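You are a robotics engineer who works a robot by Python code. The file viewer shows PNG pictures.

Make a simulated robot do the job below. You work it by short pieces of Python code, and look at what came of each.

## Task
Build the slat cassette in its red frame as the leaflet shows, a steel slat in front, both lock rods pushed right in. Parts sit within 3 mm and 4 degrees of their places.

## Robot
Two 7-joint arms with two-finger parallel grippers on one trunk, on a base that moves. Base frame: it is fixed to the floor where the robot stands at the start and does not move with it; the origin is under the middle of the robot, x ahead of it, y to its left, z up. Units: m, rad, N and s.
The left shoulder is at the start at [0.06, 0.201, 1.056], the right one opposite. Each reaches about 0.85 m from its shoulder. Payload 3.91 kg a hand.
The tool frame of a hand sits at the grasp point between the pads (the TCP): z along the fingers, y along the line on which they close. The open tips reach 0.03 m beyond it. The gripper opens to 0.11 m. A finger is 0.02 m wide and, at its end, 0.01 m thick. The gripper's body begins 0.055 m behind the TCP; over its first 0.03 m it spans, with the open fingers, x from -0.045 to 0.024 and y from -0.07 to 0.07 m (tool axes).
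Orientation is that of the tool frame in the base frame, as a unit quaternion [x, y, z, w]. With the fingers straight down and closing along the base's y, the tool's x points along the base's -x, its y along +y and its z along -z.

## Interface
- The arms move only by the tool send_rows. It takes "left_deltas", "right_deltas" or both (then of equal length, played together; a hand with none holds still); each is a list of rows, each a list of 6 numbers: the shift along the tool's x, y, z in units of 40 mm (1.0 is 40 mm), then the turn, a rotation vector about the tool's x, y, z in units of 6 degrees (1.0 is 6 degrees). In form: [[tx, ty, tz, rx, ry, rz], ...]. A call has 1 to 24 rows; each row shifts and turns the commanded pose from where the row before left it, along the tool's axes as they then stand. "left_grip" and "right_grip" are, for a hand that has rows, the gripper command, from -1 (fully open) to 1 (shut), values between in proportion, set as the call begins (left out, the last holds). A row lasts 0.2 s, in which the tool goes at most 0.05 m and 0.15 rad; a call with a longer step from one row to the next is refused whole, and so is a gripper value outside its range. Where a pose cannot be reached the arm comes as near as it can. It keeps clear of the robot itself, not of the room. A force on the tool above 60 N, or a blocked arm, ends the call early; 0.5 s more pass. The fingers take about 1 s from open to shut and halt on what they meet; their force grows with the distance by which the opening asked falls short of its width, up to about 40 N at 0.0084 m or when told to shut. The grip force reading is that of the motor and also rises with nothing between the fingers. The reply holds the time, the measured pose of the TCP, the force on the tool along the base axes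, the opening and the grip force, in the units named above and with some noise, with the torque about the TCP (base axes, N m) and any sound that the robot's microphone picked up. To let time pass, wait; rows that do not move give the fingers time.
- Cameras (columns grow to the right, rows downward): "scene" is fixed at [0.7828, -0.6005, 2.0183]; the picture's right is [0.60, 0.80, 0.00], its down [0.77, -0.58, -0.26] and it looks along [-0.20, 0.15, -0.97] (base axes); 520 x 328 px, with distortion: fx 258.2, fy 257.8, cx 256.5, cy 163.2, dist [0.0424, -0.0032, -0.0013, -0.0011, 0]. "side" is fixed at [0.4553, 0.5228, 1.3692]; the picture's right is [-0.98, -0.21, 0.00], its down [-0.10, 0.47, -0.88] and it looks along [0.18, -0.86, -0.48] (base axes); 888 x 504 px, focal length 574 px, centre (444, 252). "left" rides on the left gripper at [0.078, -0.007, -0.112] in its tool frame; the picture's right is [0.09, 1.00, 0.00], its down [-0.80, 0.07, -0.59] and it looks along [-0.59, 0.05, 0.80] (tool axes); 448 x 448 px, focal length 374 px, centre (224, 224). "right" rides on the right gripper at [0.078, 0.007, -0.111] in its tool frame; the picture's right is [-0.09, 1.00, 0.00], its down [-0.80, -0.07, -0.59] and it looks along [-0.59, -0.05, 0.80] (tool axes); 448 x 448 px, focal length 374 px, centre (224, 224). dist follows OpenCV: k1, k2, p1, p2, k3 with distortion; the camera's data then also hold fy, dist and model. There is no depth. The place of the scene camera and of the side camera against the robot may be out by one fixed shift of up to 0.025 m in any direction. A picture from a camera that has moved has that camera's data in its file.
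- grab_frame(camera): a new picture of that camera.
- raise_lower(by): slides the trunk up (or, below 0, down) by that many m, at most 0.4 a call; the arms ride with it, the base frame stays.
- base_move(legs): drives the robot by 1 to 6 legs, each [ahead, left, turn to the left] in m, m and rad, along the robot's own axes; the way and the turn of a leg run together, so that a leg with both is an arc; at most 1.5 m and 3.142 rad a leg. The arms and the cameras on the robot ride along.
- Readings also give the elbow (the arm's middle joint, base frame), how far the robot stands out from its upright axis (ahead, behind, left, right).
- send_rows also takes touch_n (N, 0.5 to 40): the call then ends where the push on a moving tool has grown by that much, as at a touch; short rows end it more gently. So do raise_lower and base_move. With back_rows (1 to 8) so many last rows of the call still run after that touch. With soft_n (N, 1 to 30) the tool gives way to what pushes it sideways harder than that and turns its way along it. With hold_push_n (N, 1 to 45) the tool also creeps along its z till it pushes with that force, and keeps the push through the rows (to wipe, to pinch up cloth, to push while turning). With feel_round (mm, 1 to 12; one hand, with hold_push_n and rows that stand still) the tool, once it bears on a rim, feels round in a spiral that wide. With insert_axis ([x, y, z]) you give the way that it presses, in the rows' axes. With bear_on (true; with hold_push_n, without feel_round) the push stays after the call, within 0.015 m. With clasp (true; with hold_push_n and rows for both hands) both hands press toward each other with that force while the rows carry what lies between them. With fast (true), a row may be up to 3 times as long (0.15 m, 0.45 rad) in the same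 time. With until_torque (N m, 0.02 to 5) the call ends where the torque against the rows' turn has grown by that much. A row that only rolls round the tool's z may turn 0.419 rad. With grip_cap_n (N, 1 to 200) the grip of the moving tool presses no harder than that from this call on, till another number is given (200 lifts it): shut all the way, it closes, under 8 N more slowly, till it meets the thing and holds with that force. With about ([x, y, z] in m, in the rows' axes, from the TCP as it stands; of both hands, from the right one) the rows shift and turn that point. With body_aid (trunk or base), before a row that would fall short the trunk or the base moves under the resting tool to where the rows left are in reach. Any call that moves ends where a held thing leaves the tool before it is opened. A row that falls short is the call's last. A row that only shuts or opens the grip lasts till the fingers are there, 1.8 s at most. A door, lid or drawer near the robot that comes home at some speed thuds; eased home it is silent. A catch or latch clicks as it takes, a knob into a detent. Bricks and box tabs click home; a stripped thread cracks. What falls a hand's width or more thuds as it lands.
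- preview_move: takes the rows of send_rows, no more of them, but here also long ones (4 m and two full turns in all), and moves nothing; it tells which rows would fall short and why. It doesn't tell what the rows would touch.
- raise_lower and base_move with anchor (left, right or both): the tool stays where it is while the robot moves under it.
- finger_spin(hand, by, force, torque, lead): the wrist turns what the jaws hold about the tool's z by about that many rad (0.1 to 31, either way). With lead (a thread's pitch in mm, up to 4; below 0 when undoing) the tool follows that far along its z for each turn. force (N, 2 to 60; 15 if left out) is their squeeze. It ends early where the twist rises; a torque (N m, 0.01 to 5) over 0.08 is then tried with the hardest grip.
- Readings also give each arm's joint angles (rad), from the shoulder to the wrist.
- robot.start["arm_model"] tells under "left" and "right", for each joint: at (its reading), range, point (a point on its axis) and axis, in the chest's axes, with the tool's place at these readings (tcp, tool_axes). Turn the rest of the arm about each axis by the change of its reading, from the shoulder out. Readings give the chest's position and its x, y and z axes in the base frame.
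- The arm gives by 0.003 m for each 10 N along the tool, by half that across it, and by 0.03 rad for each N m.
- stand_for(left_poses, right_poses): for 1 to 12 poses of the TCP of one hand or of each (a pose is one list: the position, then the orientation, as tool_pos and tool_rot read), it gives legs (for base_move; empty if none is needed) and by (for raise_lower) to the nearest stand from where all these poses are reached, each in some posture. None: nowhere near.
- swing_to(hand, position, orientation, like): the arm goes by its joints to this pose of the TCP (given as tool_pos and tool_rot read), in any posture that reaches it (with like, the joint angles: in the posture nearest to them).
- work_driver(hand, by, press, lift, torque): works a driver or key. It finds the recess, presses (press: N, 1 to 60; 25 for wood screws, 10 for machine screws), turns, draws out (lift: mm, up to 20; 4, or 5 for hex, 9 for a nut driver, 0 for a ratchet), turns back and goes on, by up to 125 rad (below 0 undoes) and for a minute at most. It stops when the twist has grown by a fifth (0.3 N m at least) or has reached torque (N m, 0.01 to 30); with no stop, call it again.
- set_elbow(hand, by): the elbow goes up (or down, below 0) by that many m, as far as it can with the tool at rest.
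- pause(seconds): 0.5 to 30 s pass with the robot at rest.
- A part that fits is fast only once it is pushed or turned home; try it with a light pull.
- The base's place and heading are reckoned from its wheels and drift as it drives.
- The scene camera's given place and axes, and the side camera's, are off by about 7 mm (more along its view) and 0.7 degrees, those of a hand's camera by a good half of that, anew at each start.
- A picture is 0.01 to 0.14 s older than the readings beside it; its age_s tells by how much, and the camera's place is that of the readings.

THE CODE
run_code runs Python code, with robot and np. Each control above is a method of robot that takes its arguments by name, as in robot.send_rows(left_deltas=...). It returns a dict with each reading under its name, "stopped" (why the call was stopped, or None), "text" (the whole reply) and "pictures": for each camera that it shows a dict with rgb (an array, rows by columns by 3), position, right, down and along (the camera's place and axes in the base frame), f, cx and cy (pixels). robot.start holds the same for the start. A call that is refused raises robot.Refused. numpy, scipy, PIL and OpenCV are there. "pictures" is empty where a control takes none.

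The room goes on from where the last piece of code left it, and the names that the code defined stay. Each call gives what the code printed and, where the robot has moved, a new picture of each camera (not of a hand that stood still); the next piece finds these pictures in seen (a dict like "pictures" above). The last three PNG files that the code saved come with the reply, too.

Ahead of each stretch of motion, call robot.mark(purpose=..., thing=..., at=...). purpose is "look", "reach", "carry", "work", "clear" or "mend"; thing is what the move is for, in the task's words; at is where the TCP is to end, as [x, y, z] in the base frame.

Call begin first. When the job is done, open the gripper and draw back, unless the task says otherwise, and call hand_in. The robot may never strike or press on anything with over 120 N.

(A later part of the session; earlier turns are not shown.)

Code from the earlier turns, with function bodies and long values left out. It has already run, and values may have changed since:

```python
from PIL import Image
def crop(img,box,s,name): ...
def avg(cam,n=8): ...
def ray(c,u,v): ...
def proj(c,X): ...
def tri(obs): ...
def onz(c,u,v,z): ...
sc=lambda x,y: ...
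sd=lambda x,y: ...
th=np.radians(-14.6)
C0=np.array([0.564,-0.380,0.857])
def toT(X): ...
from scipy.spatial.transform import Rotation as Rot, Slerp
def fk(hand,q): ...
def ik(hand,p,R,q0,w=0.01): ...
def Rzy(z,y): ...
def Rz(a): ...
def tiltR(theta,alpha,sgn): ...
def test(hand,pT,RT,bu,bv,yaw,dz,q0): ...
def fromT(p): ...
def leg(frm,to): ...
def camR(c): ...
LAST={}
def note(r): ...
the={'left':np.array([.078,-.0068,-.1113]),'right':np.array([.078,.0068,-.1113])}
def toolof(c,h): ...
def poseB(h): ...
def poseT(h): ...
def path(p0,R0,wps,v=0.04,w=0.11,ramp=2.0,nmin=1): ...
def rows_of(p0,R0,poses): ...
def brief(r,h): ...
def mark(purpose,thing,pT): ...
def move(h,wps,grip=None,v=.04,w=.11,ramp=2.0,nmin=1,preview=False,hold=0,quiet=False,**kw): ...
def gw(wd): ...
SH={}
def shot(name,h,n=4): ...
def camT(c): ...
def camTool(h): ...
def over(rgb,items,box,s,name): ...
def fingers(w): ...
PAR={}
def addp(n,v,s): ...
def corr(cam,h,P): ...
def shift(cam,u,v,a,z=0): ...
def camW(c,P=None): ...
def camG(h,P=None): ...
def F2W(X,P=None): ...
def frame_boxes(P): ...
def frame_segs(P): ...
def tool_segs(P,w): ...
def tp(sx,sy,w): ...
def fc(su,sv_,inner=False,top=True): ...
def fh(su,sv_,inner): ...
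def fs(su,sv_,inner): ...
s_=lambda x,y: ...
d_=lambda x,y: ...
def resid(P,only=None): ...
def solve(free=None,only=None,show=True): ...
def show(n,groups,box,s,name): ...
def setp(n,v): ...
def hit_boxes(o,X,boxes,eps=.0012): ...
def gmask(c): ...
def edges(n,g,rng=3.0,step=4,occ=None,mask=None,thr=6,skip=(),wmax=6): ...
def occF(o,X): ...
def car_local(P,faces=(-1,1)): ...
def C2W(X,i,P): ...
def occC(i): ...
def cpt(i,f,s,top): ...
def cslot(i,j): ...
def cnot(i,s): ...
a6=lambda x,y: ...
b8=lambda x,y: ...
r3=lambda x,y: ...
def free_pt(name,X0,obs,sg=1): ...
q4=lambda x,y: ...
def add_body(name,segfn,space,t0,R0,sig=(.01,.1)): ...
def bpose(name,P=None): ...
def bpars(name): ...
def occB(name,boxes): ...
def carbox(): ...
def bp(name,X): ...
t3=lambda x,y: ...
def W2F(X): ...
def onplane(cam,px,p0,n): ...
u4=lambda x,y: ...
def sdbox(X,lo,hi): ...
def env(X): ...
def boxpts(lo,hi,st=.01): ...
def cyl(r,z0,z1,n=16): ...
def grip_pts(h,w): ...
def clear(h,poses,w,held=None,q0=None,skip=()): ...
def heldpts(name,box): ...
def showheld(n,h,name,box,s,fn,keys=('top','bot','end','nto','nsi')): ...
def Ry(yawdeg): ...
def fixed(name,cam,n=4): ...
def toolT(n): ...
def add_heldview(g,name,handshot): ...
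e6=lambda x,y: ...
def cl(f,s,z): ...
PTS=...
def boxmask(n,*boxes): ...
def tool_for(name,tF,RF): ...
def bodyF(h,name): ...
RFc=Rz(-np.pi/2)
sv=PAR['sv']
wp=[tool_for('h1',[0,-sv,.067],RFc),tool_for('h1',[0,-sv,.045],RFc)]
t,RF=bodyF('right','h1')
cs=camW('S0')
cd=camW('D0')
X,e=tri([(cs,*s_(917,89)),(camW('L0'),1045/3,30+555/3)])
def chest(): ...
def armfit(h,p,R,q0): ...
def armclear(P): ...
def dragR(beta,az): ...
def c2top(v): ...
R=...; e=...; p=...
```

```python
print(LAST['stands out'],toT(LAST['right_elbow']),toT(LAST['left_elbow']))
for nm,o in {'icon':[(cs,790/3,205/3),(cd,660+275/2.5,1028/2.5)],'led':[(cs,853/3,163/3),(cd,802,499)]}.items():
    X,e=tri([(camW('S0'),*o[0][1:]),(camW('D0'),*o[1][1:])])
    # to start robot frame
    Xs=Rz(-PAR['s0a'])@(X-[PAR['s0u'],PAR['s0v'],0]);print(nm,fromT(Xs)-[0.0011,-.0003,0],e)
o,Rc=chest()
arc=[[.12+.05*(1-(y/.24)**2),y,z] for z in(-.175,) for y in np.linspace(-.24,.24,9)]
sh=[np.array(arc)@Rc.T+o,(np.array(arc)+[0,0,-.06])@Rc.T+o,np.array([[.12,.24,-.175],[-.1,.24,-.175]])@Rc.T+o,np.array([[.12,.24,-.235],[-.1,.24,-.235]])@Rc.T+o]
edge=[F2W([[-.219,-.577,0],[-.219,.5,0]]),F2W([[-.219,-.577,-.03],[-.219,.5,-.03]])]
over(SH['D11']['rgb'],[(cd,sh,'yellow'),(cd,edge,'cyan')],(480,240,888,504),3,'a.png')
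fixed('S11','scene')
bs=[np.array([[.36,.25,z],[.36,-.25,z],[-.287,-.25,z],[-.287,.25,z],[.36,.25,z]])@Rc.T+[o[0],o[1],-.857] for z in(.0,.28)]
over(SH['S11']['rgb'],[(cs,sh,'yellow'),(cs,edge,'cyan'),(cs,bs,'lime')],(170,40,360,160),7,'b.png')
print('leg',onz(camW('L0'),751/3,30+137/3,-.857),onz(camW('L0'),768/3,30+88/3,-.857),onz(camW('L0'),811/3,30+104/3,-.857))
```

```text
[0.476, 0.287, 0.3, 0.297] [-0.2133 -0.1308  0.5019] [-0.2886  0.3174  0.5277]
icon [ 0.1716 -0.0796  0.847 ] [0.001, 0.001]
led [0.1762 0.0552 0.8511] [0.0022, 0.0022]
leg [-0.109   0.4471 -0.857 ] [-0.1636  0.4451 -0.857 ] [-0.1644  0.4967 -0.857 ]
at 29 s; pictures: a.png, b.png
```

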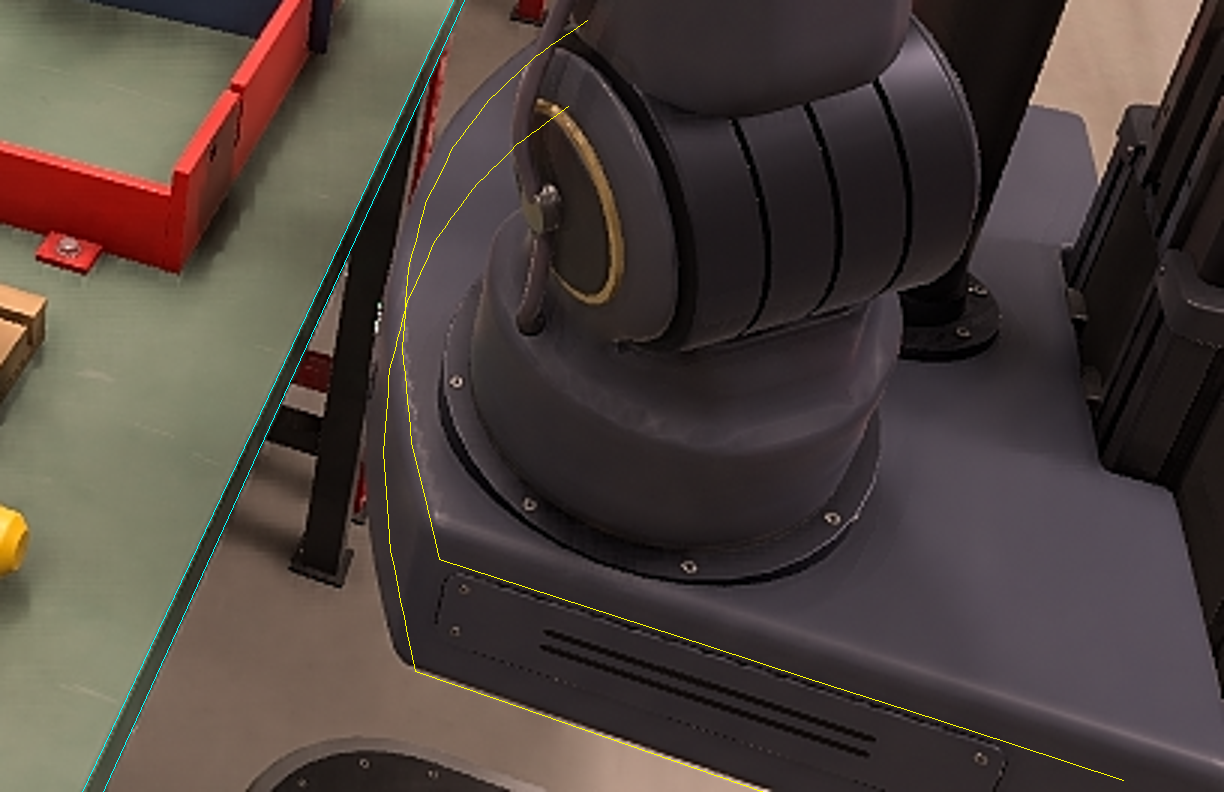

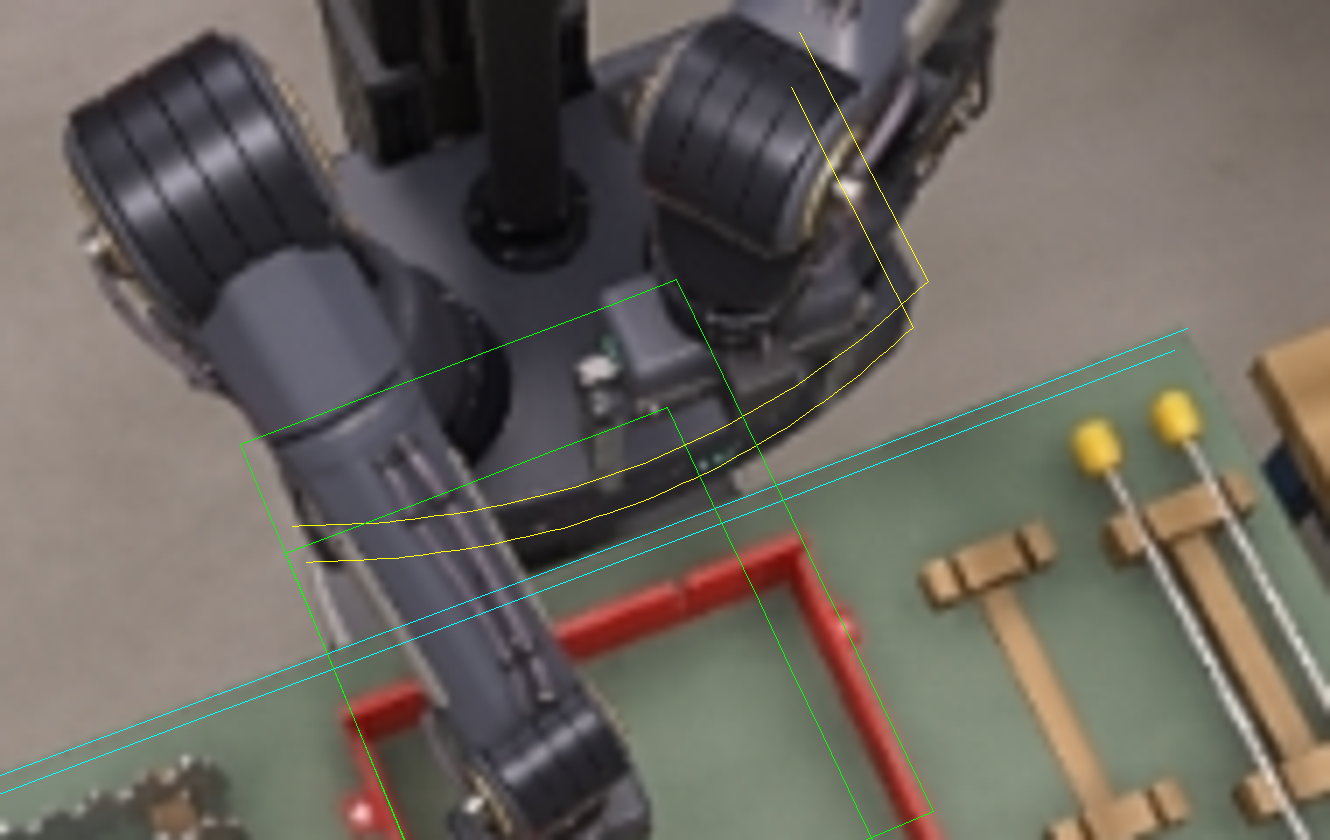

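```python
def prev(h,wps,**k):
    p0,R0_=poseT(h);ps=path(p0,R0_,wps,**k)
    if len(ps)>24: ps=[ps[i] for i in np.round(np.linspace(0,len(ps)-1,24)).astype(int)]
    print(len(ps),robot.preview_move(**{h+'_deltas':rows_of(p0,R0_,ps)})['text'])
def simarm(h,wps,q=None,**k):
    p0,R0_=poseT(h);ps=path(p0,R0_,wps,**k);q=np.array(LAST[h+'_joint angles']) if q is None else q;out=[]
    for p,R in ps:
        q,e,P=armfit(h,p,R,q);out.append((q,e,P))
    return ps,out
RD=dragR(62,31)
def dragpose(v,dz=0,du=0,R=None,w=.035):
    R=RD if R is None else R
    return (c2top(v)+[du,0,dz]-R@[0,w/2,.03],R)
wL1=([.04,.31,.28],tiltR(38,8,1))
wL=[wL1,([.27,.37,.15],dragR(60,28)),dragpose(.303,.025),dragpose(.303),dragpose(.405,0,-.005)]
ps,out=simarm('left',wL)
for (p,R),(q,e,P) in list(zip(ps,out))[::3]+[(ps[-1],out[-1])]: print(p,q,round(e,4),armclear(P))
print(clear('left',ps,.035))
prev('left',wL)
```

```text
[-0.1102  0.0688  0.3472] [-0.9242  0.328   0.0203  1.4544 -0.2224  1.6447  0.9363] 0.0 {'wristJ': ('frame', 0.445), 'fore': ('frame', 0.447), 'elbow': ('rods', 0.446)}
[-0.1038  0.1207  0.3445] [-0.8891  0.1991  0.0285  1.5887 -0.3534  1.6073  0.6421] 0.0 {'wristJ': ('frame', 0.44), 'fore': ('frame', 0.446), 'elbow': ('rods', 0.449)}
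[-0.0856  0.1724  0.3368] [-0.8364  0.0694  0.0076  1.7255 -0.484   1.5025  0.2927] 0.0 {'wristJ': ('frame', 0.427), 'fore': ('frame', 0.436), 'elbow': ('rods', 0.452)}
[-0.0575  0.2189  0.3245] [-0.7734 -0.0401 -0.0581  1.8444 -0.5879  1.3232 -0.0852] 0.0 {'wristJ': ('frame', 0.408), 'fore': ('frame', 0.418), 'elbow': ('rods', 0.454)}
[-0.0213  0.2604  0.3084] [-0.707  -0.1081 -0.1798  1.9289 -0.6389  1.0744 -0.5037] 0.0 {'wristJ': ('frame', 0.389), 'fore': ('frame', 0.399), 'elbow': ('rods', 0.455)}
[0.0213 0.2967 0.2888] [-0.6478 -0.1038 -0.3613  1.9565 -0.5609  0.7834 -1.0231] 0.0 {'wristJ': ('rods', 0.369), 'fore': ('rods', 0.379), 'elbow': ('rods', 0.456)}
[0.0938 0.3346 0.2515] [-0.4086  0.0816 -0.4741  1.9032  0.0809  0.4162 -1.9972] 0.0 {'wristJ': ('rods', 0.307), 'fore': ('rods', 0.317), 'elbow': ('rods', 0.446)}
[0.192  0.3613 0.1957] [ 0.2263  0.4077  0.0245  1.6757  0.7886  0.3411 -2.938 ] 0.0 {'wristJ': ('rods', 0.229), 'fore': ('rods', 0.239), 'elbow': ('rods', 0.382)}
[0.2923 0.3671 0.1387] [ 0.5342  0.8188  0.4693  1.293   0.4708  0.3269 -2.972 ] 0.0 {'wristJ': ('rods', 0.152), 'fore': ('rods', 0.162), 'elbow': ('rods', 0.27)}
[0.3899 0.3272 0.0915] [ 0.319   1.1707  0.3425  0.7558  0.4077  0.477  -2.8775] 0.0 {'wristJ': ('board', 0.057), 'fore': ('board', 0.067), 'elbow': ('rods', 0.185)}
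[0.3992 0.3842 0.0432] [ 0.3933  1.3417  0.3726  0.4833  0.4049  0.6501 -2.967 ] 0.0 {'wristJ': ('rods', 0.059), 'fore': ('rods', 0.069), 'elbow': ('rods', 0.124)}
[0.3978 0.4229 0.0432] [ 0.4168  1.3976  0.3604  0.3115  0.3947  0.7853 -2.9542] 0.0 {'wristJ': ('rods', 0.069), 'fore': ('rods', 0.077), 'elbow': ('rods', 0.104)}
[(('body', 'board'), np.float64(-0.0002), 27), (('wrist', 'board'), np.float64(0.0108), 27), (('fing', 'table'), np.float64(0.0117), 29), (('fing', 'base'), np.float64(0.0136), 29), (('fing', 'board'), np.float64(0.0155), 23), (('fing', 'wall'), np.float64(0.017), 28), (('body', 'table'), np.float64(0.0176), 29)]
24 every row is in reach
at 29 s; pictures: scene, side
```

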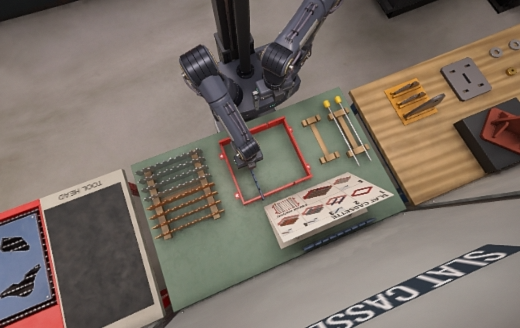

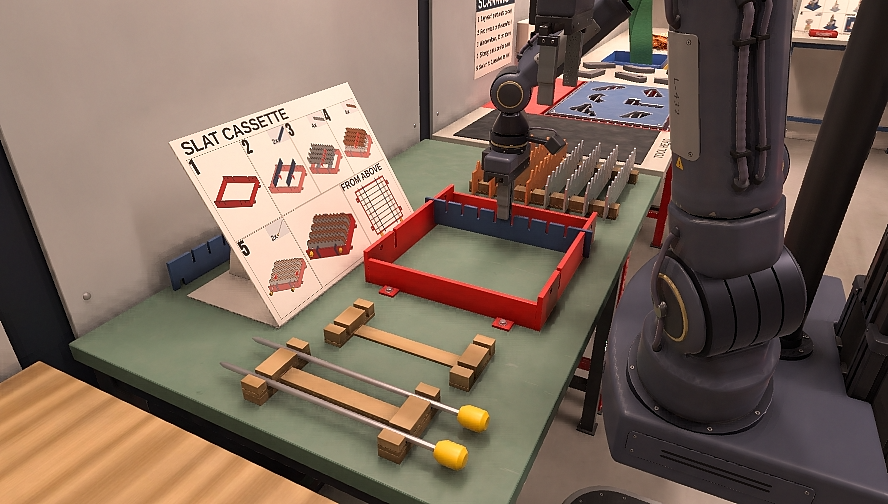

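```python
def grip_pts(h,w):
    return {'fing':np.vstack([boxpts(*b) for s in(-1,1) for b in[((-.01,min(s*w/2,s*(w/2+.01)),.01),(.01,max(s*w/2,s*(w/2+.01)),.03)),((-.01,min(s*w/2,s*(w/2+.017)),-.055),(.01,max(s*w/2,s*(w/2+.017)),.01))]]),
       'body':np.vstack([boxpts((-.025,-.066,-.11),(.025,.066,-.055)),boxpts((-.046,-.02,-.11),(-.02,.02,-.066))]),
       'cam':boxpts(the[h]-[.018,.02,.025],the[h]+[.025,.02,.012]),'wrist':cyl(.037,-.22,-.11)}
_ch=chest
def hyp(u,v,yaw,dz): return lambda:(np.array([u,v,.1987+dz]),Rz(np.radians(yaw)))
for stand in[(-.462,.235,-30,.05),(-.485,.28,-40,.05)]:
    chest=hyp(*stand);print(stand,chest()[0]+chest()[1]@[.06,.2,0])
    for beta,az in[(60,38),(65,38),(62,42)]:
        for v,du in((.305,0),(.50,-.008)):
            p,R=dragpose(v,0,du,dragR(beta,az));q,e,P=armfit('left',p,R,np.array([.7,1.2,.6,.8,.3,.5,-2.7]))
            print(' ',beta,az,v,q,round(e,4),clear('left',[(p+[0,0,.008],R)],.035)[:2],armclear(P)['wristJ'])
    for t,a in[(35,15),(35,20),(32,20)]:
        R=tiltR(t,a,1);p=np.array([.425,.35,.028])-R@[0,0,.03];q,e,P=armfit('left',p,R,np.array([.7,1.2,.3,.8,.3,.5,-2.3]))
        print('  grasp',t,a,q,round(e,4),clear('left',[(p,R)],.022)[:3],armclear(P)['wristJ'])
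chest=_ch
```

```text
(-0.462, 0.235, -30, 0.05) [-0.31    0.3782  0.2487]
  60 38 0.305 [ 0.9069  1.1935  0.6825  0.9026  0.1985  0.3202 -2.972 ] 0.0 [(('fing', 'wall'), np.float64(0.016), 0), (('fing', 'table'), np.float64(0.0205), 0)] ('board', 0.052)
  60 38 0.5 [ 1.1586  1.3248  1.0634  0.5132 -0.2079  0.8012 -2.972 ] 0.0 [(('fing', 'post'), np.float64(0.0193), 0), (('fing', 'wood'), np.float64(0.0205), 0)] ('wood', 0.099)
  65 38 0.305 [ 1.0051  1.2929  0.9271  0.9177 -0.0143  0.281  -2.972 ] 0.0 [(('fing', 'wall'), np.float64(0.0167), 0), (('fing', 'base'), np.float64(0.0178), 0)] ('rods', 0.054)
  65 38 0.5 [ 1.2065  1.4348  1.4163  0.5184 -0.5038  0.8125 -2.972 ] 0.0001 [(('fing', 'wood'), np.float64(0.0187), 0), (('body', 'wood'), np.float64(0.0197), 0)] ('wood', 0.08)
  62 42 0.305 [ 0.9537  1.2634  0.8297  0.8324  0.0368  0.4178 -2.972 ] 0.0 [(('fing', 'wall'), np.float64(0.0159), 0), (('fing', 'table'), np.float64(0.0197), 0)] ('board', 0.064)
  62 42 0.5 [ 1.1148  1.4652  1.65    0.3238 -0.7901  1.0083 -2.972 ] 0.0002 [(('fing', 'post'), np.float64(0.0192), 0), (('fing', 'wood'), np.float64(0.0197), 0)] ('wood', 0.091)
  grasp 35 15 [ 0.5426  1.0842 -0.0557  0.7407  0.1732  0.5637 -1.9103] 0.0 [(('fing', 'wall'), np.float64(0.0144), 0), (('fing', 'table'), np.float64(0.0207), 0), (('body', 'wall'), np.float64(0.023), 0)] ('board', 0.031)
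  grasp 35 20 [ 0.6139  1.1039  0.057   0.696   0.2015  0.6207 -2.013 ] 0.0 [(('fing', 'wall'), np.float64(0.014), 0), (('fing', 'table'), np.float64(0.0201), 0), (('body', 'wall'), np.float64(0.0206), 0)] ('board', 0.048)
  grasp 32 20 [ 0.6021  1.1356  0.0399  0.6073  0.1718  0.7214 -1.9536] 0.0 [(('fing', 'wall'), np.float64(0.0135), 0), (('body', 'wall'), np.float64(0.0156), 0), (('fing', 'table'), np.float64(0.0209), 0)] ('board', 0.047)
(-0.485, 0.28, -40, 0.05) [-0.3105  0.3946  0.2487]
  60 38 0.305 [ 1.0594  1.1584  0.7128  0.9118  0.2243  0.2927 -2.972 ] 0.0 [(('fing', 'wall'), np.float64(0.016), 0), (('fing', 'table'), np.float64(0.0205), 0)] ('board', 0.052)
  60 38 0.5 [ 1.3367  1.28    1.0636  0.5847 -0.1461  0.7401 -2.972 ] 0.0 [(('fing', 'post'), np.float64(0.0193), 0), (('fing', 'wood'), np.float64(0.0205), 0)] ('wood', 0.099)
  65 38 0.305 [ 1.1558  1.2616  0.9595  0.9277  0.0093  0.25   -2.972 ] 0.0 [(('fing', 'wall'), np.float64(0.0167), 0), (('fing', 'base'), np.float64(0.0178), 0)] ('rods', 0.054)
  65 38 0.5 [ 1.3858  1.3918  1.3778  0.5905 -0.4073  0.7441 -2.972 ] 0.0 [(('fing', 'wood'), np.float64(0.0187), 0), (('body', 'wood'), np.float64(0.0197), 0)] ('wood', 0.08)
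  62 42 0.305 [ 1.1056  1.2282  0.8572  0.8449  0.0645  0.3873 -2.972 ] 0.0 [(('fing', 'wall'), np.float64(0.0159), 0), (('fing', 'table'), np.float64(0.0197), 0)] ('board', 0.064)
  62 42 0.5 [ 1.3123  1.3986  1.4369  0.4281 -0.519   0.9125 -2.972 ] 0.0001 [(('fing', 'post'), np.float64(0.0192), 0), (('fing', 'wood'), np.float64(0.0197), 0)] ('wood', 0.091)
  grasp 35 15 [ 0.6821  1.0411 -0.0658  0.7457  0.208   0.5534 -1.8963] 0.0 [(('fing', 'wall'), np.float64(0.0144), 0), (('fing', 'table'), np.float64(0.0207), 0), (('body', 'wall'), np.float64(0.023), 0)] ('board', 0.031)
  grasp 35 20 [ 0.756   1.0592  0.0512  0.7059  0.2386  0.6053 -2.0022] 0.0 [(('fing', 'wall'), np.float64(0.014), 0), (('fing', 'table'), np.float64(0.0201), 0), (('body', 'wall'), np.float64(0.0206), 0)] ('board', 0.048)
  grasp 32 20 [ 0.7451  1.09    0.034   0.6184  0.2066  0.7057 -1.9403] 0.0 [(('fing', 'wall'), np.float64(0.0135), 0), (('body', 'wall'), np.float64(0.0156), 0), (('fing', 'table'), np.float64(0.0209), 0)] ('board', 0.047)
at 29 s; pictures: none, as the robot has not moved
```

```python
chest=hyp(-.462,.235,-30,.05)
for beta in(50,55,60):
    for az in(30,33,36):
        s=''
        for v,du in((.309,0),(.50,-.008)):
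            p,R=dragpose(v,0,du,dragR(beta,az));q,e,P=armfit('left',p,R,np.array([.7,1.2,.3,.8,.5,.5,-2.7]))
            s+=f' q3={q[2]:.2f} q4={q[3]:.2f} q5={q[4]:.2f} q6={q[5]:.2f} q7={q[6]:.2f} e={e:.4f} |'
            if v<.4:
                G=grip_pts('left',.035);s+=' board %.3f wall %.3f |'%(min(env(X@R.T+p+[0,0,.008])['board'].min() for X in G.values()),min(env(X@R.T+p)['wall'].min() for X in G.values()))
        print(beta,az,s)
chest=_ch
```

```text
50 30  q3=0.18 q4=0.94 q5=0.43 q6=0.30 q7=-2.72 e=0.0000 | board 0.014 wall 0.016 | q3=0.28 q4=0.68 q5=0.44 q6=0.65 q7=-2.93 e=0.0000 |
50 33  q3=0.21 q4=0.90 q5=0.41 q6=0.36 q7=-2.76 e=0.0000 | board 0.018 wall 0.015 | q3=0.28 q4=0.61 q5=0.43 q6=0.74 q7=-2.95 e=0.0000 |
50 36  q3=0.23 q4=0.86 q5=0.40 q6=0.43 q7=-2.80 e=0.0000 | board 0.021 wall 0.015 | q3=0.27 q4=0.52 q5=0.43 q6=0.83 q7=-2.97 e=0.0000 |
55 30  q3=0.39 q4=0.99 q5=0.42 q6=0.20 q7=-2.88 e=0.0000 | board 0.017 wall 0.016 | q3=0.55 q4=0.73 q5=0.29 q6=0.58 q7=-2.97 e=0.0000 |
55 33  q3=0.40 q4=0.95 q5=0.42 q6=0.27 q7=-2.92 e=0.0000 | board 0.019 wall 0.016 | q3=0.59 q4=0.65 q5=0.22 q6=0.66 q7=-2.97 e=0.0000 |
55 36  q3=0.40 q4=0.90 q5=0.43 q6=0.35 q7=-2.95 e=0.0000 | board 0.021 wall 0.016 | q3=0.66 q4=0.56 q5=0.14 q6=0.76 q7=-2.97 e=0.0000 |
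60 30  q3=0.63 q4=1.02 q5=0.32 q6=0.12 q7=-2.97 e=0.0000 | board 0.018 wall 0.017 | q3=0.85 q4=0.76 q5=0.06 q6=0.53 q7=-2.97 e=0.0000 |
60 33  q3=0.65 q4=0.98 q5=0.27 q6=0.19 q7=-2.97 e=0.0000 | board 0.019 wall 0.017 | q3=0.91 q4=0.68 q5=-0.02 q6=0.62 q7=-2.97 e=0.0000 |
60 36  q3=0.67 q4=0.93 q5=0.23 q6=0.27 q7=-2.97 e=0.0000 | board 0.023 wall 0.016 | q3=0.99 q4=0.59 q5=-0.12 q6=0.72 q7=-2.97 e=0.0000 |
at 29 s; pictures: none, as the robot has not moved
```

```python
def move2(wl,wr,gl=None,gr=None,v=.04,w=.11,ramp=2.0,preview=False,**kw):
    pl,Rl=poseT('left');pr,Rr=poseT('right')
    n=max(len(path(pl,Rl,wl,v,w,ramp)),len(path(pr,Rr,wr,v,w,ramp)))
    L=rows_of(pl,Rl,path(pl,Rl,wl,v,w,ramp,n));Rr_=rows_of(pr,Rr,path(pr,Rr,wr,v,w,ramp,n))
    if preview: print(n,robot.preview_move(left_deltas=L[:24],right_deltas=Rr_[:24])['text']);return
    for i in range(0,n,24):
        a=dict(left_deltas=L[i:i+24],right_deltas=Rr_[i:i+24]);a.update(kw)
        if gl is not None:a['left_grip']=gl
        if gr is not None:a['right_grip']=gr
        r=robot.send_rows(**a);note(r)
        if r['stopped']:break
    brief(r,'left');brief(r,'right');return r
def setgrip(h,g,**kw):
    r=robot.send_rows(**{h+'_deltas':[[0.]*6],h+'_grip':g},**kw);note(r);brief(r,h);return r
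pr,Rr=poseT('right')
wr=[(pr+[0,0,.035],Rr),([-.03,-.16,.16],Ry(40)),([-.096,-.309,.17],Ry(90))]
wl=[([-.019,.407,.23],Rz(np.radians(30))@tiltR(38,8,1))]
move2(wl,wr,preview=True)
mark('clear','blue carrier (right one)',wr[-1][0])
setgrip('right',gw(.018))
r=move2(wl,wr,gl=gw(.03))
shot('R12','right');shot('L12','left');fixed('D12','side')
crop(SH['R12']['rgb'],(0,0,448,300),3,'a.png');crop(SH['L12']['rgb'],(0,0,448,300),3,'b.png');print(LAST['left_joint angles'],LAST['right_joint angles'],LAST['stands out'])
```

```text
18 every row is in reach
t=30.4 stop=None p=[ 0.0068 -0.0781  0.0787] F=[0.2106 0.7782 0.8   ] M=[-0.024  -0.0269  0.01  ] w=0.0176 gf=0.1
   ["right joints allow a turn about the tool's z of: [2.269, -3.84]"]
t=34.9 stop=None p=[-0.0199  0.4087  0.231 ] F=[ 0.2017 -0.7742 -0.2   ] M=[ 0.0265  0.0172 -0.02  ] w=0.0306 gf=0.0
   ["left joints allow a turn about the tool's z of: [2.618, -3.665]", "right joints allow a turn about the tool's z of: [4.712, -1.047]"]
t=34.9 stop=None p=[-0.0984 -0.3078  0.1687] F=[ 0.0837 -1.1149 -0.1   ] M=[ 0.0097  0.0025 -0.01  ] w=0.0176 gf=0.1
   ["left joints allow a turn about the tool's z of: [2.618, -3.665]", "right joints allow a turn about the tool's z of: [4.712, -1.047]"]
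[-0.478, -0.236, -0.428, 2.187, -0.998, 0.698, -0.548] [-0.106, -0.026, -0.55, 1.932, -0.372, 1.1, -1.85] [0.438, 0.287, 0.418, 0.504]
at 35 s; pictures: scene, right, left, side, a.png, b.png
```

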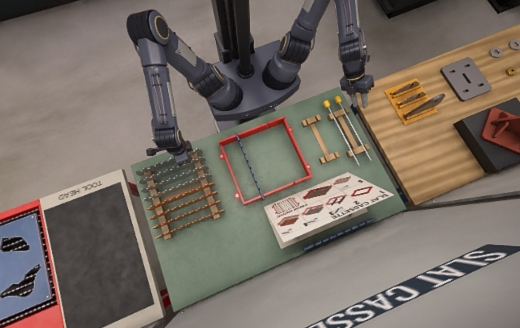

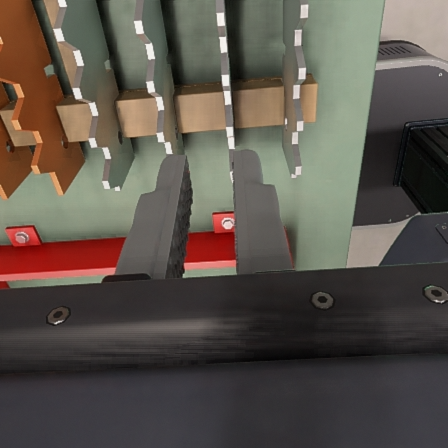

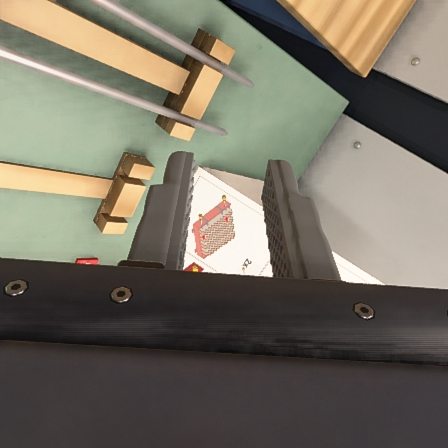

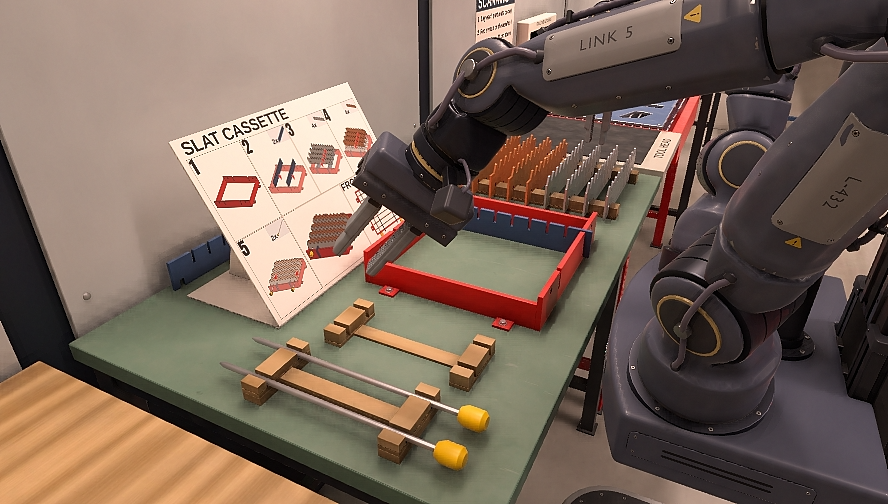

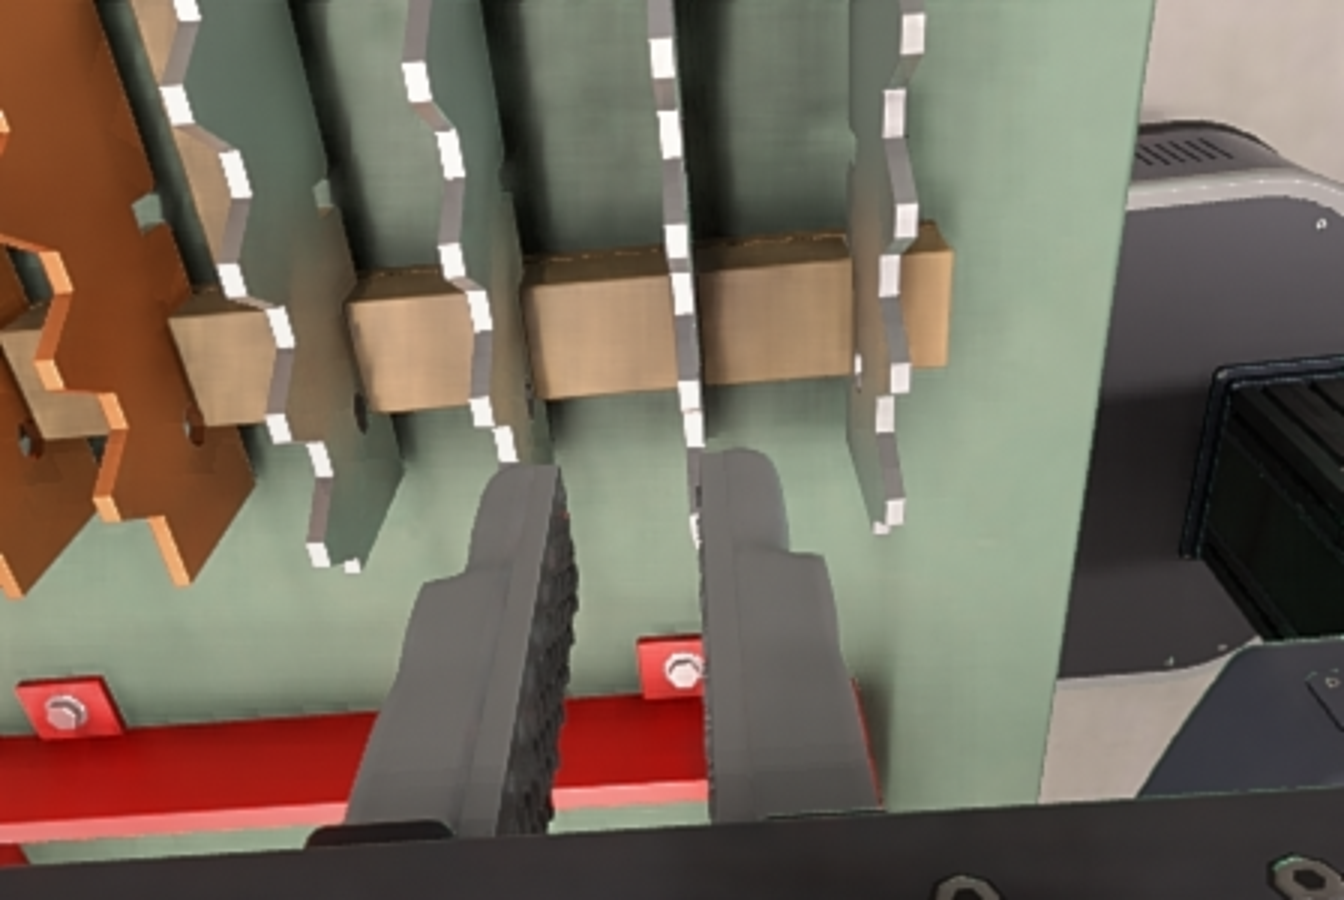

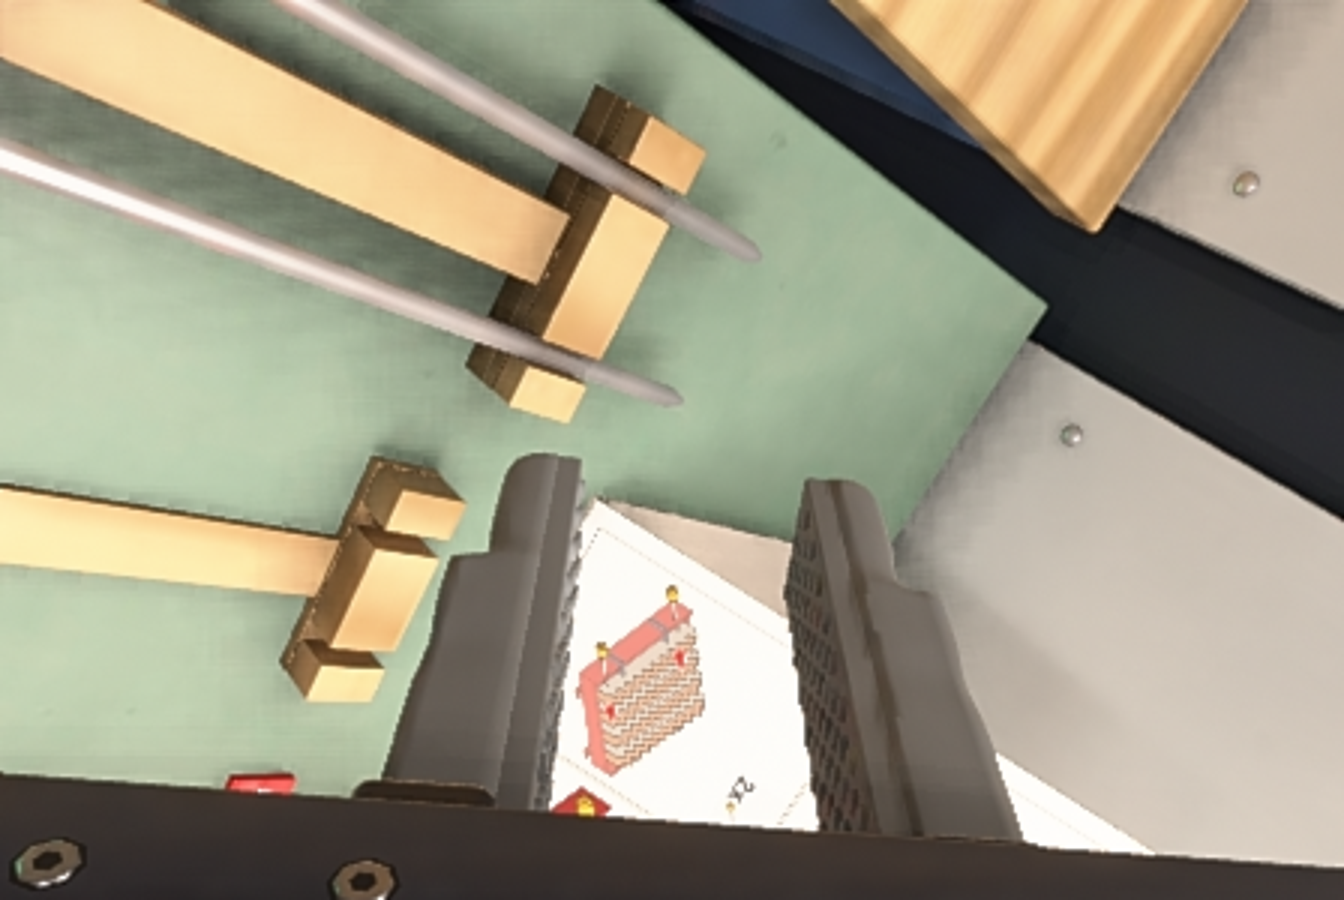

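```python
mark('reach','blue carrier behind the leaflet',[.04,.31,.28])
r=robot.raise_lower(by=0.05);note(r);print(r['stopped'],r['trunk travel left (down, up)'])
b0=r['robot x, y, heading'];b1=[*fromT([-.463,.235,0])[:2],th+np.radians(-30.5)]
r=robot.base_move(legs=[leg(b0,b1)]);note(r);print(r['text'])
for n,h in(('L13','left'),('R13','right')): shot(n,h)['stand']='s2'
for k,s in(('u',.008),('v',.008),('a',.02)): addp('s2'+k,0,s)
show('L13',['frame','car2'],(0,0,448,300),3,'a.png');show('R13',['frame'],(0,0,448,300),2,'b.png')
```

```text
None [-0.55, 0.04]
clock: 38.1
left_tool_pos: [0.6838, -0.0916, 1.1385]
left_tool_rot: [0.766, 0.552, 0.145, 0.296]
left_ft_force: [-0.9, -1.2, -0.1]
left_wrist_torque: [0.02, -0.02, 0.0]
left_gripper_width: 0.0306
left_grip_force: 0.1
left_joint angles: [-0.517, -0.241, -0.457, 2.187, -1.007, 0.709, -0.541]
left_elbow: [0.4205, 0.2231, 1.4036]
right_tool_pos: [0.1164, -0.5408, 1.0761]
right_tool_rot: [-0.371, 0.929, -0.002, -0.001]
right_ft_force: [0.1, 0.6, 0.6]
right_wrist_torque: [0.01, -0.02, -0.02]
right_gripper_width: 0.0176
right_grip_force: 0.1
right_joint angles: [-0.099, -0.024, -0.546, 1.93, -0.37, 1.098, -1.852]
right_elbow: [-0.0149, -0.2921, 1.4239]
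trunk travel left (down, up): [-0.55, 0.04]
robot x, y, heading: [0.1773, -0.0302, -0.794]
stands out: [0.438, 0.287, 0.421, 0.505]
chest position: [0.1785, -0.0325, 1.1059]
chest axes: [[0.7026, -0.7116, -0.0009], [0.7116, 0.7026, 0.0005], [0.0003, -0.001, 1.0]]
at 38 s; pictures: scene, right, left, side, a.png, b.png
```

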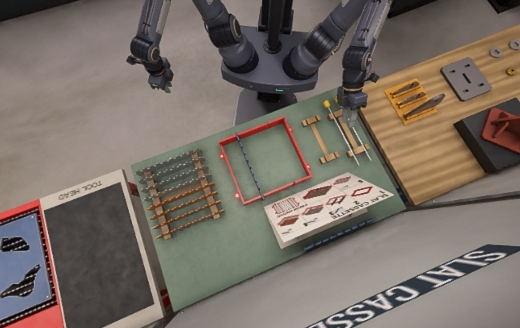

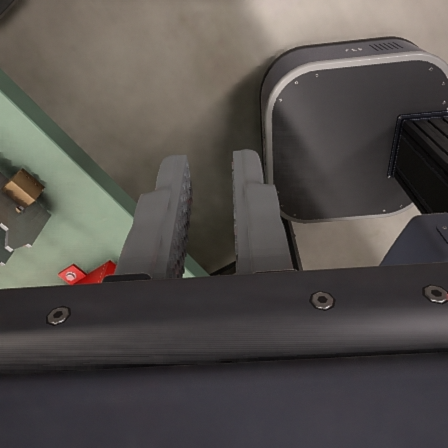

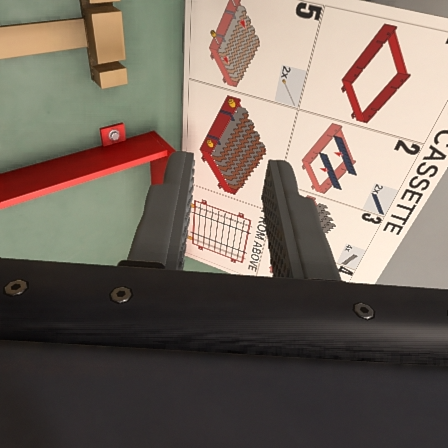

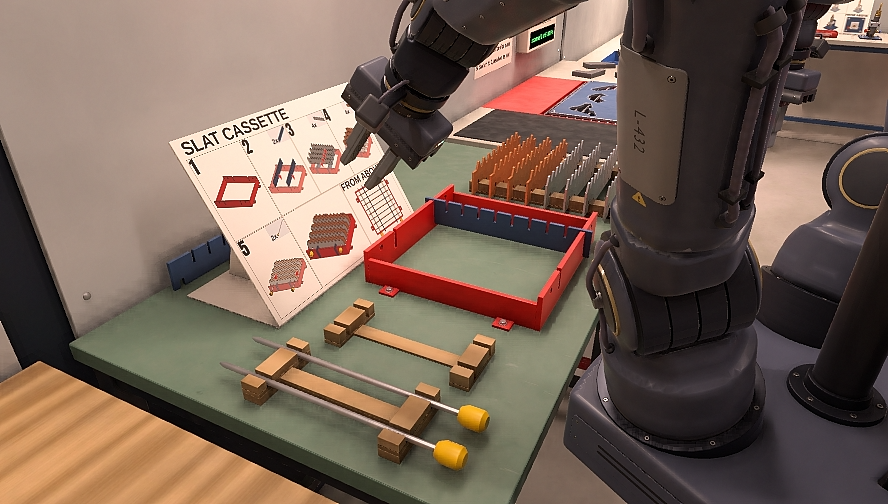

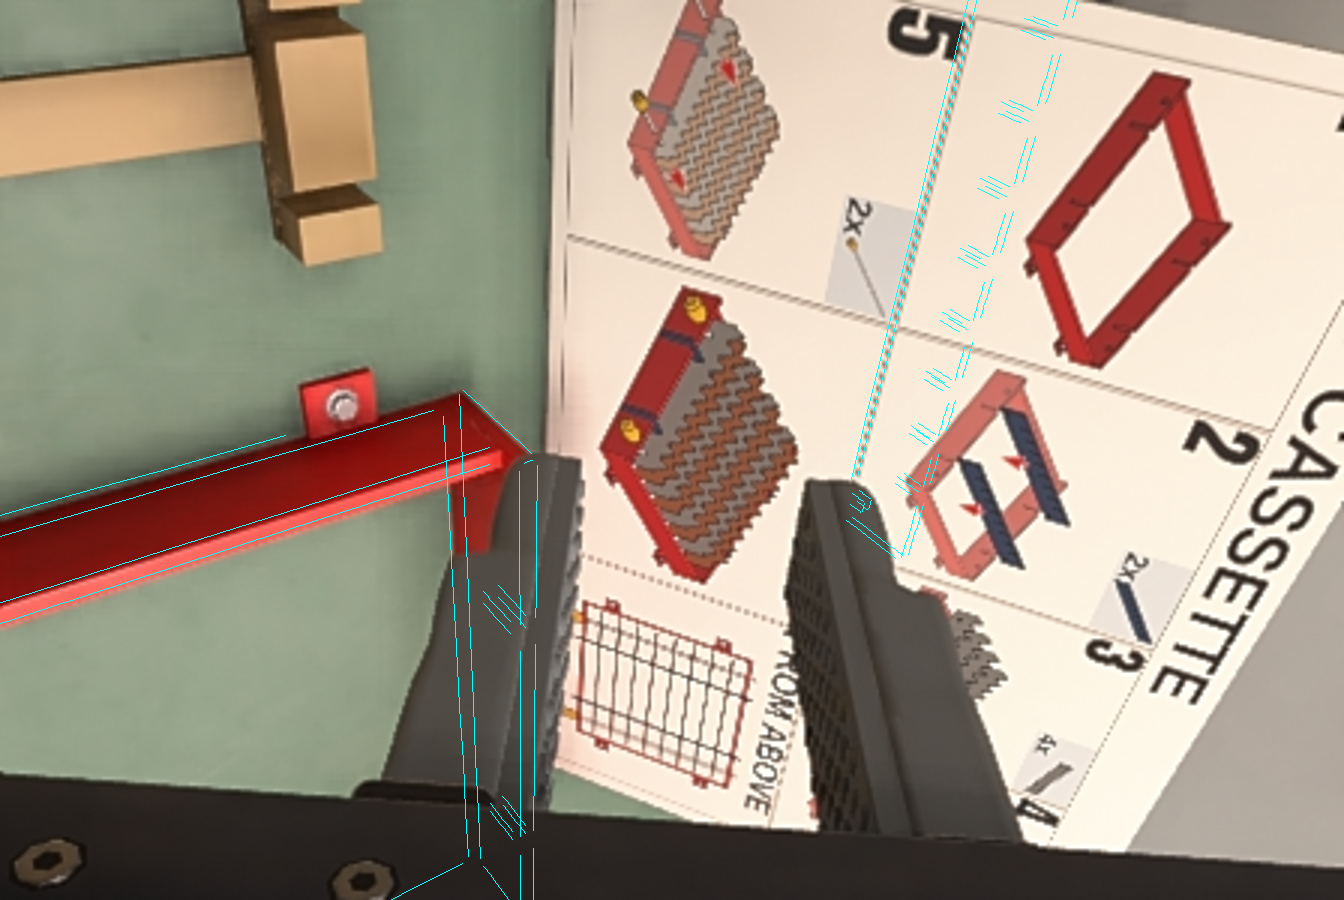

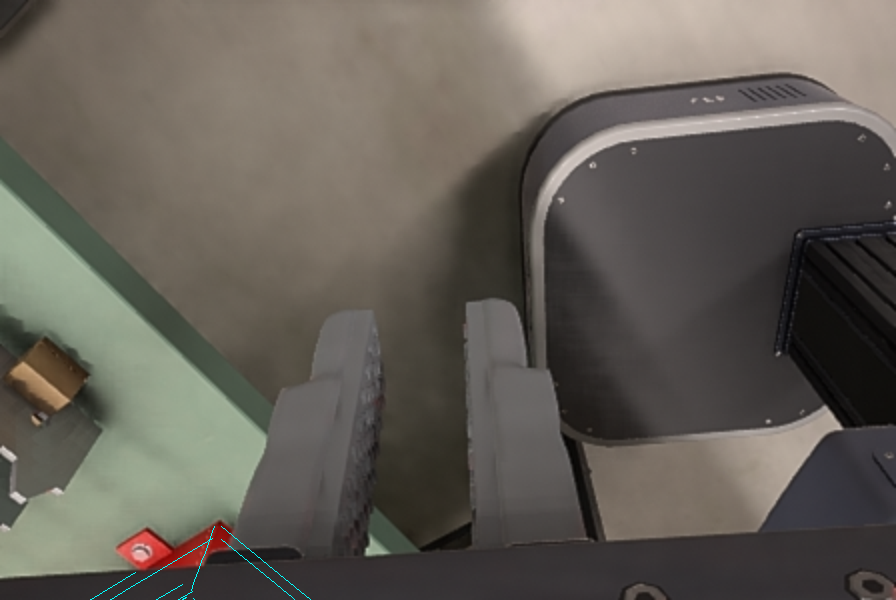

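```python
CUR='s2'
def app(s,p,R):
    if not s: return p,R
    Q=Rz(PAR[s+'a']);return Q@p+[PAR[s+'u'],PAR[s+'v'],0],Q@R
def poseT(h):
    p,R=poseB(h);return app(CUR,Rz(-th)@(p-C0),Rz(-th)@R)
def toolT(n):
    c=SH[n];p,R=toolof(c,c['hand']);return app(c.get('stand'),Rz(-th)@(p-C0),Rz(-th)@R)
def chest(): return app(CUR,Rz(-th)@(np.array(LAST['chest position'])-C0),Rz(-th)@np.array(LAST['chest axes']).T)
def shot(name,h,n=4):
    c=avg(h,n);c['hand']=h;c['width']=LAST.get(h+'_gripper_width');c['stand']=CUR;SH[name]=c;return c
def fp(name): return lambda P:F2W([P[name+'0'],P[name+'1'],P[name+'2']],P)
PTS+=[('L12','w',fp('wsL'),r3(1072,435),1),('L12','w',fp('tBL'),r3(1048,305),1)]
for n,v,s in[('scu',.1,.01),('scv',.18,.01),('scz',.007,.003)]: addp(n,v,s)
def scr(a,b): return lambda P:F2W([a*P['scu'],b*P['scv'],P['scz']],P)
PTS+=[('L13','w',scr(1,1),r3(343,405),.7),('R13','w',scr(-1,-1),(141/2,551/2),.7),('R12','w',scr(-1,-1),r3(683,670),.7),('R12','w',scr(1,-1),r3(66,714),.7),('R8','w',scr(1,-1),(398,236),1),('R0','w',scr(-1,-1),(794/3,30+611/3),.7),('L1','w',scr(1,1),r3(849,618),.7),('L1','w',scr(-1,1),r3(952,196),1),('D0','w',scr(-1,1),d_(651,850),1),('D0','w',scr(1,1),d_(196,718),1)]
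solve(['s2u','s2v','s2a','scu','scv','scz'],show=True)
for it in range(2):
    edges('L13','frame',rng=2,occ=occF);edges('R12','frame',rng=2,occ=occF,mask=boxmask('R12',(0,220,45,250),(205,205,245,236)));edges('R13','frame',rng=2,occ=occF)
    edges('L13','tool',rng=2,thr=3);edges('L12','tool',rng=2,thr=3)
    solve([k for k in PAR if not k.startswith('k1')],show=it==1)
c=SH['L13'];im=Image.fromarray(c['rgb']).crop((175,80,285,280)).resize((880,1600),Image.BICUBIC).rotate(90,expand=True);im.save('a.png')
RD=dragR(50,33)
wL=[([.22,.385,.19],dragR(48,27)),dragpose(.365,.035,-.012,w=.03)]
ps,out=simarm('left',wL+[dragpose(.31,.008,w=.03),dragpose(.31,w=.03),dragpose(.5,0,-.008,w=.03)])
for (p,R),(q,e,P) in list(zip(ps,out))[::3]+[(ps[-1],out[-1])]: print(p,q,round(e,4))
print(clear('left',ps,.03));prev('left',wL+[dragpose(.31,.008,w=.03),dragpose(.31,w=.03),dragpose(.5,0,-.008,w=.03)])
```

```text
rms 0.446 2579 s2u=0.6±0.8 s2v=1.5±0.7 s2a=12.7±3.7 scu=100.0±0.4 scv=176.4±0.5 scz=5.7±0.6
rms 0.457 3014 left_t0=-3.0±0.1 left_r0=-3.7±0.5 left_t1=0.1±0.1 left_r1=4.9±0.4 left_t2=-6.2±0.2 left_r2=-7.8±0.5 right_t0=4.2±0.0 right_r0=-1.8±0.5 right_t1=0.5±0.1 right_r1=6.5±0.3 right_t2=-0.3±0.2 right_r2=-2.9±0.4 scene_t0=-0.9±8.0 scene_r0=-10.3±9.2 scene_t1=4.2±11.1 scene_r1=5.1±6.3 scene_t2=-7.2±3.8 scene_r2=7.9±3.5 side_t0=-17.3±1.2 side_r0=-0.5±1.0 side_t1=1.7±1.1 side_r1=16.8±1.1 side_t2=7.4±0.8 side_r2=2.0±0.8 s0u=-0.0±0.2 s0v=-6.0±0.2 s0a=-6.4±1.5 fu=8.1±0.2 fv=-3.6±0.1 fa=-13.8±0.7 fz=-6.9±0.2 padx=9.8±0.0 pady=0.7±0.0 tipz=29.8±0.2 railx=22.3±1.4 railz=-55.3±1.4 A=154.0±0.1 t1=7.9±0.1 B=164.4±0.2 H1=59.4±0.2 Bs=164.1±0.1 t2=7.7±0.1 H2=43.8±0.2 sv=74.8±0.2 sw=7.1±0.4 sz=25.5±0.9 hv=121.8±0.7 hz=48.2±0.8 cL=166.2±0.3 ct=5.8±0.0 cH=51.4±0.1 cp=33.9±0.0 cw=4.7±0.1 cz=30.3±0.4 nu=149.9±0.6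 nw=8.0±1.1 nz=14.3±0.7 c1u=419.6±0.2 c1v=-232.7±0.1 c1a=-20.3±0.9 c2u=429.4±1.1 c2v=155.5±1.1 c2a=-12.8±7.9 wu=450.0±20.0 eu=383.7±1.5 ev0=-85.4±1.9 ev1=336.7±1.8 tb=443.0±20.0 wsL0=444.5±3.1 wsL1=451.4±1.3 wsL2=51.4±1.9 wsR0=446.0±3.3 wsR1=-530.5±4.9 wsR2=49.9±3.6 lTL0=339.4±3.7 lTL1=337.8±2.9 lTL2=266.5±1.9 lTR0=342.9±2.9 lTR1=-86.3±3.7 lTR2=265.2±2.1 tBL0=436.5±2.0 tBL1=500.7±1.2 tBL2=-0.0±0.1 tFR0=-218.1±1.0 tFR1=-577.3±1.1 tFR2=0.0±0.1 tFL0=-220.0±1.6 tFL1=496.7±1.6 tFL2=0.0±0.1 h1_t0=-0.7±0.2 h1_r0=-3.9±2.2 h1_t1=0.4±0.1 h1_r1=-1.7±2.1 h1_t2=74.9±0.3 h1_r2=-8.2±1.6 s2u=-0.1±0.5 s2v=2.0±0.4 s2a=8.2±3.0 scu=100.0±0.4 scv=176.2±0.5 scz=5.6±0.6
[0.0477 0.316  0.2778] [-0.5091 -0.2322 -0.4905  2.1837 -1.0093  0.6675 -0.5783] 0.0
[0.1312 0.363  0.237 ] [-0.31    0.0189 -0.774   2.0502 -0.0627  0.1997 -1.8492] 0.0001
[0.2291 0.385  0.1851] [ 0.8128  0.354   0.2356  1.7548  0.7451  0.213  -2.972 ] 0.0
[0.3304 0.3844 0.1335] [ 0.7303  0.6886  0.1399  1.3249  0.6621  0.3351 -2.935 ] 0.0
[0.4009 0.3518 0.0746] [ 0.647   1.0005  0.075   0.9184  0.6142  0.4357 -2.8727] 0.0
[0.4017 0.404  0.0523] [ 0.7571  1.0475  0.1186  0.8459  0.624   0.5064 -2.959 ] 0.0
[0.3987 0.5083 0.0523] [ 0.9331  1.105   0.1968  0.6372  0.5287  0.721  -2.972 ] 0.0
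[0.3984 0.5178 0.0523] [ 0.9446  1.1158  0.1967  0.6065  0.5259  0.7467 -2.972 ] 0.0
[(('fing', 'wall'), np.float64(0.0153), 13), (('fing', 'post'), np.float64(0.0181), 18), (('fing', 'base'), np.float64(0.0194), 13), (('fing', 'table'), np.float64(0.0208), 13), (('fing', 'wood'), np.float64(0.0208), 19), (('wrist', 'board'), np.float64(0.0221), 13), (('body', 'board'), np.float64(0.0223), 13)]
20 every row is in reach
at 38 s; pictures: scene, side, a.png
```

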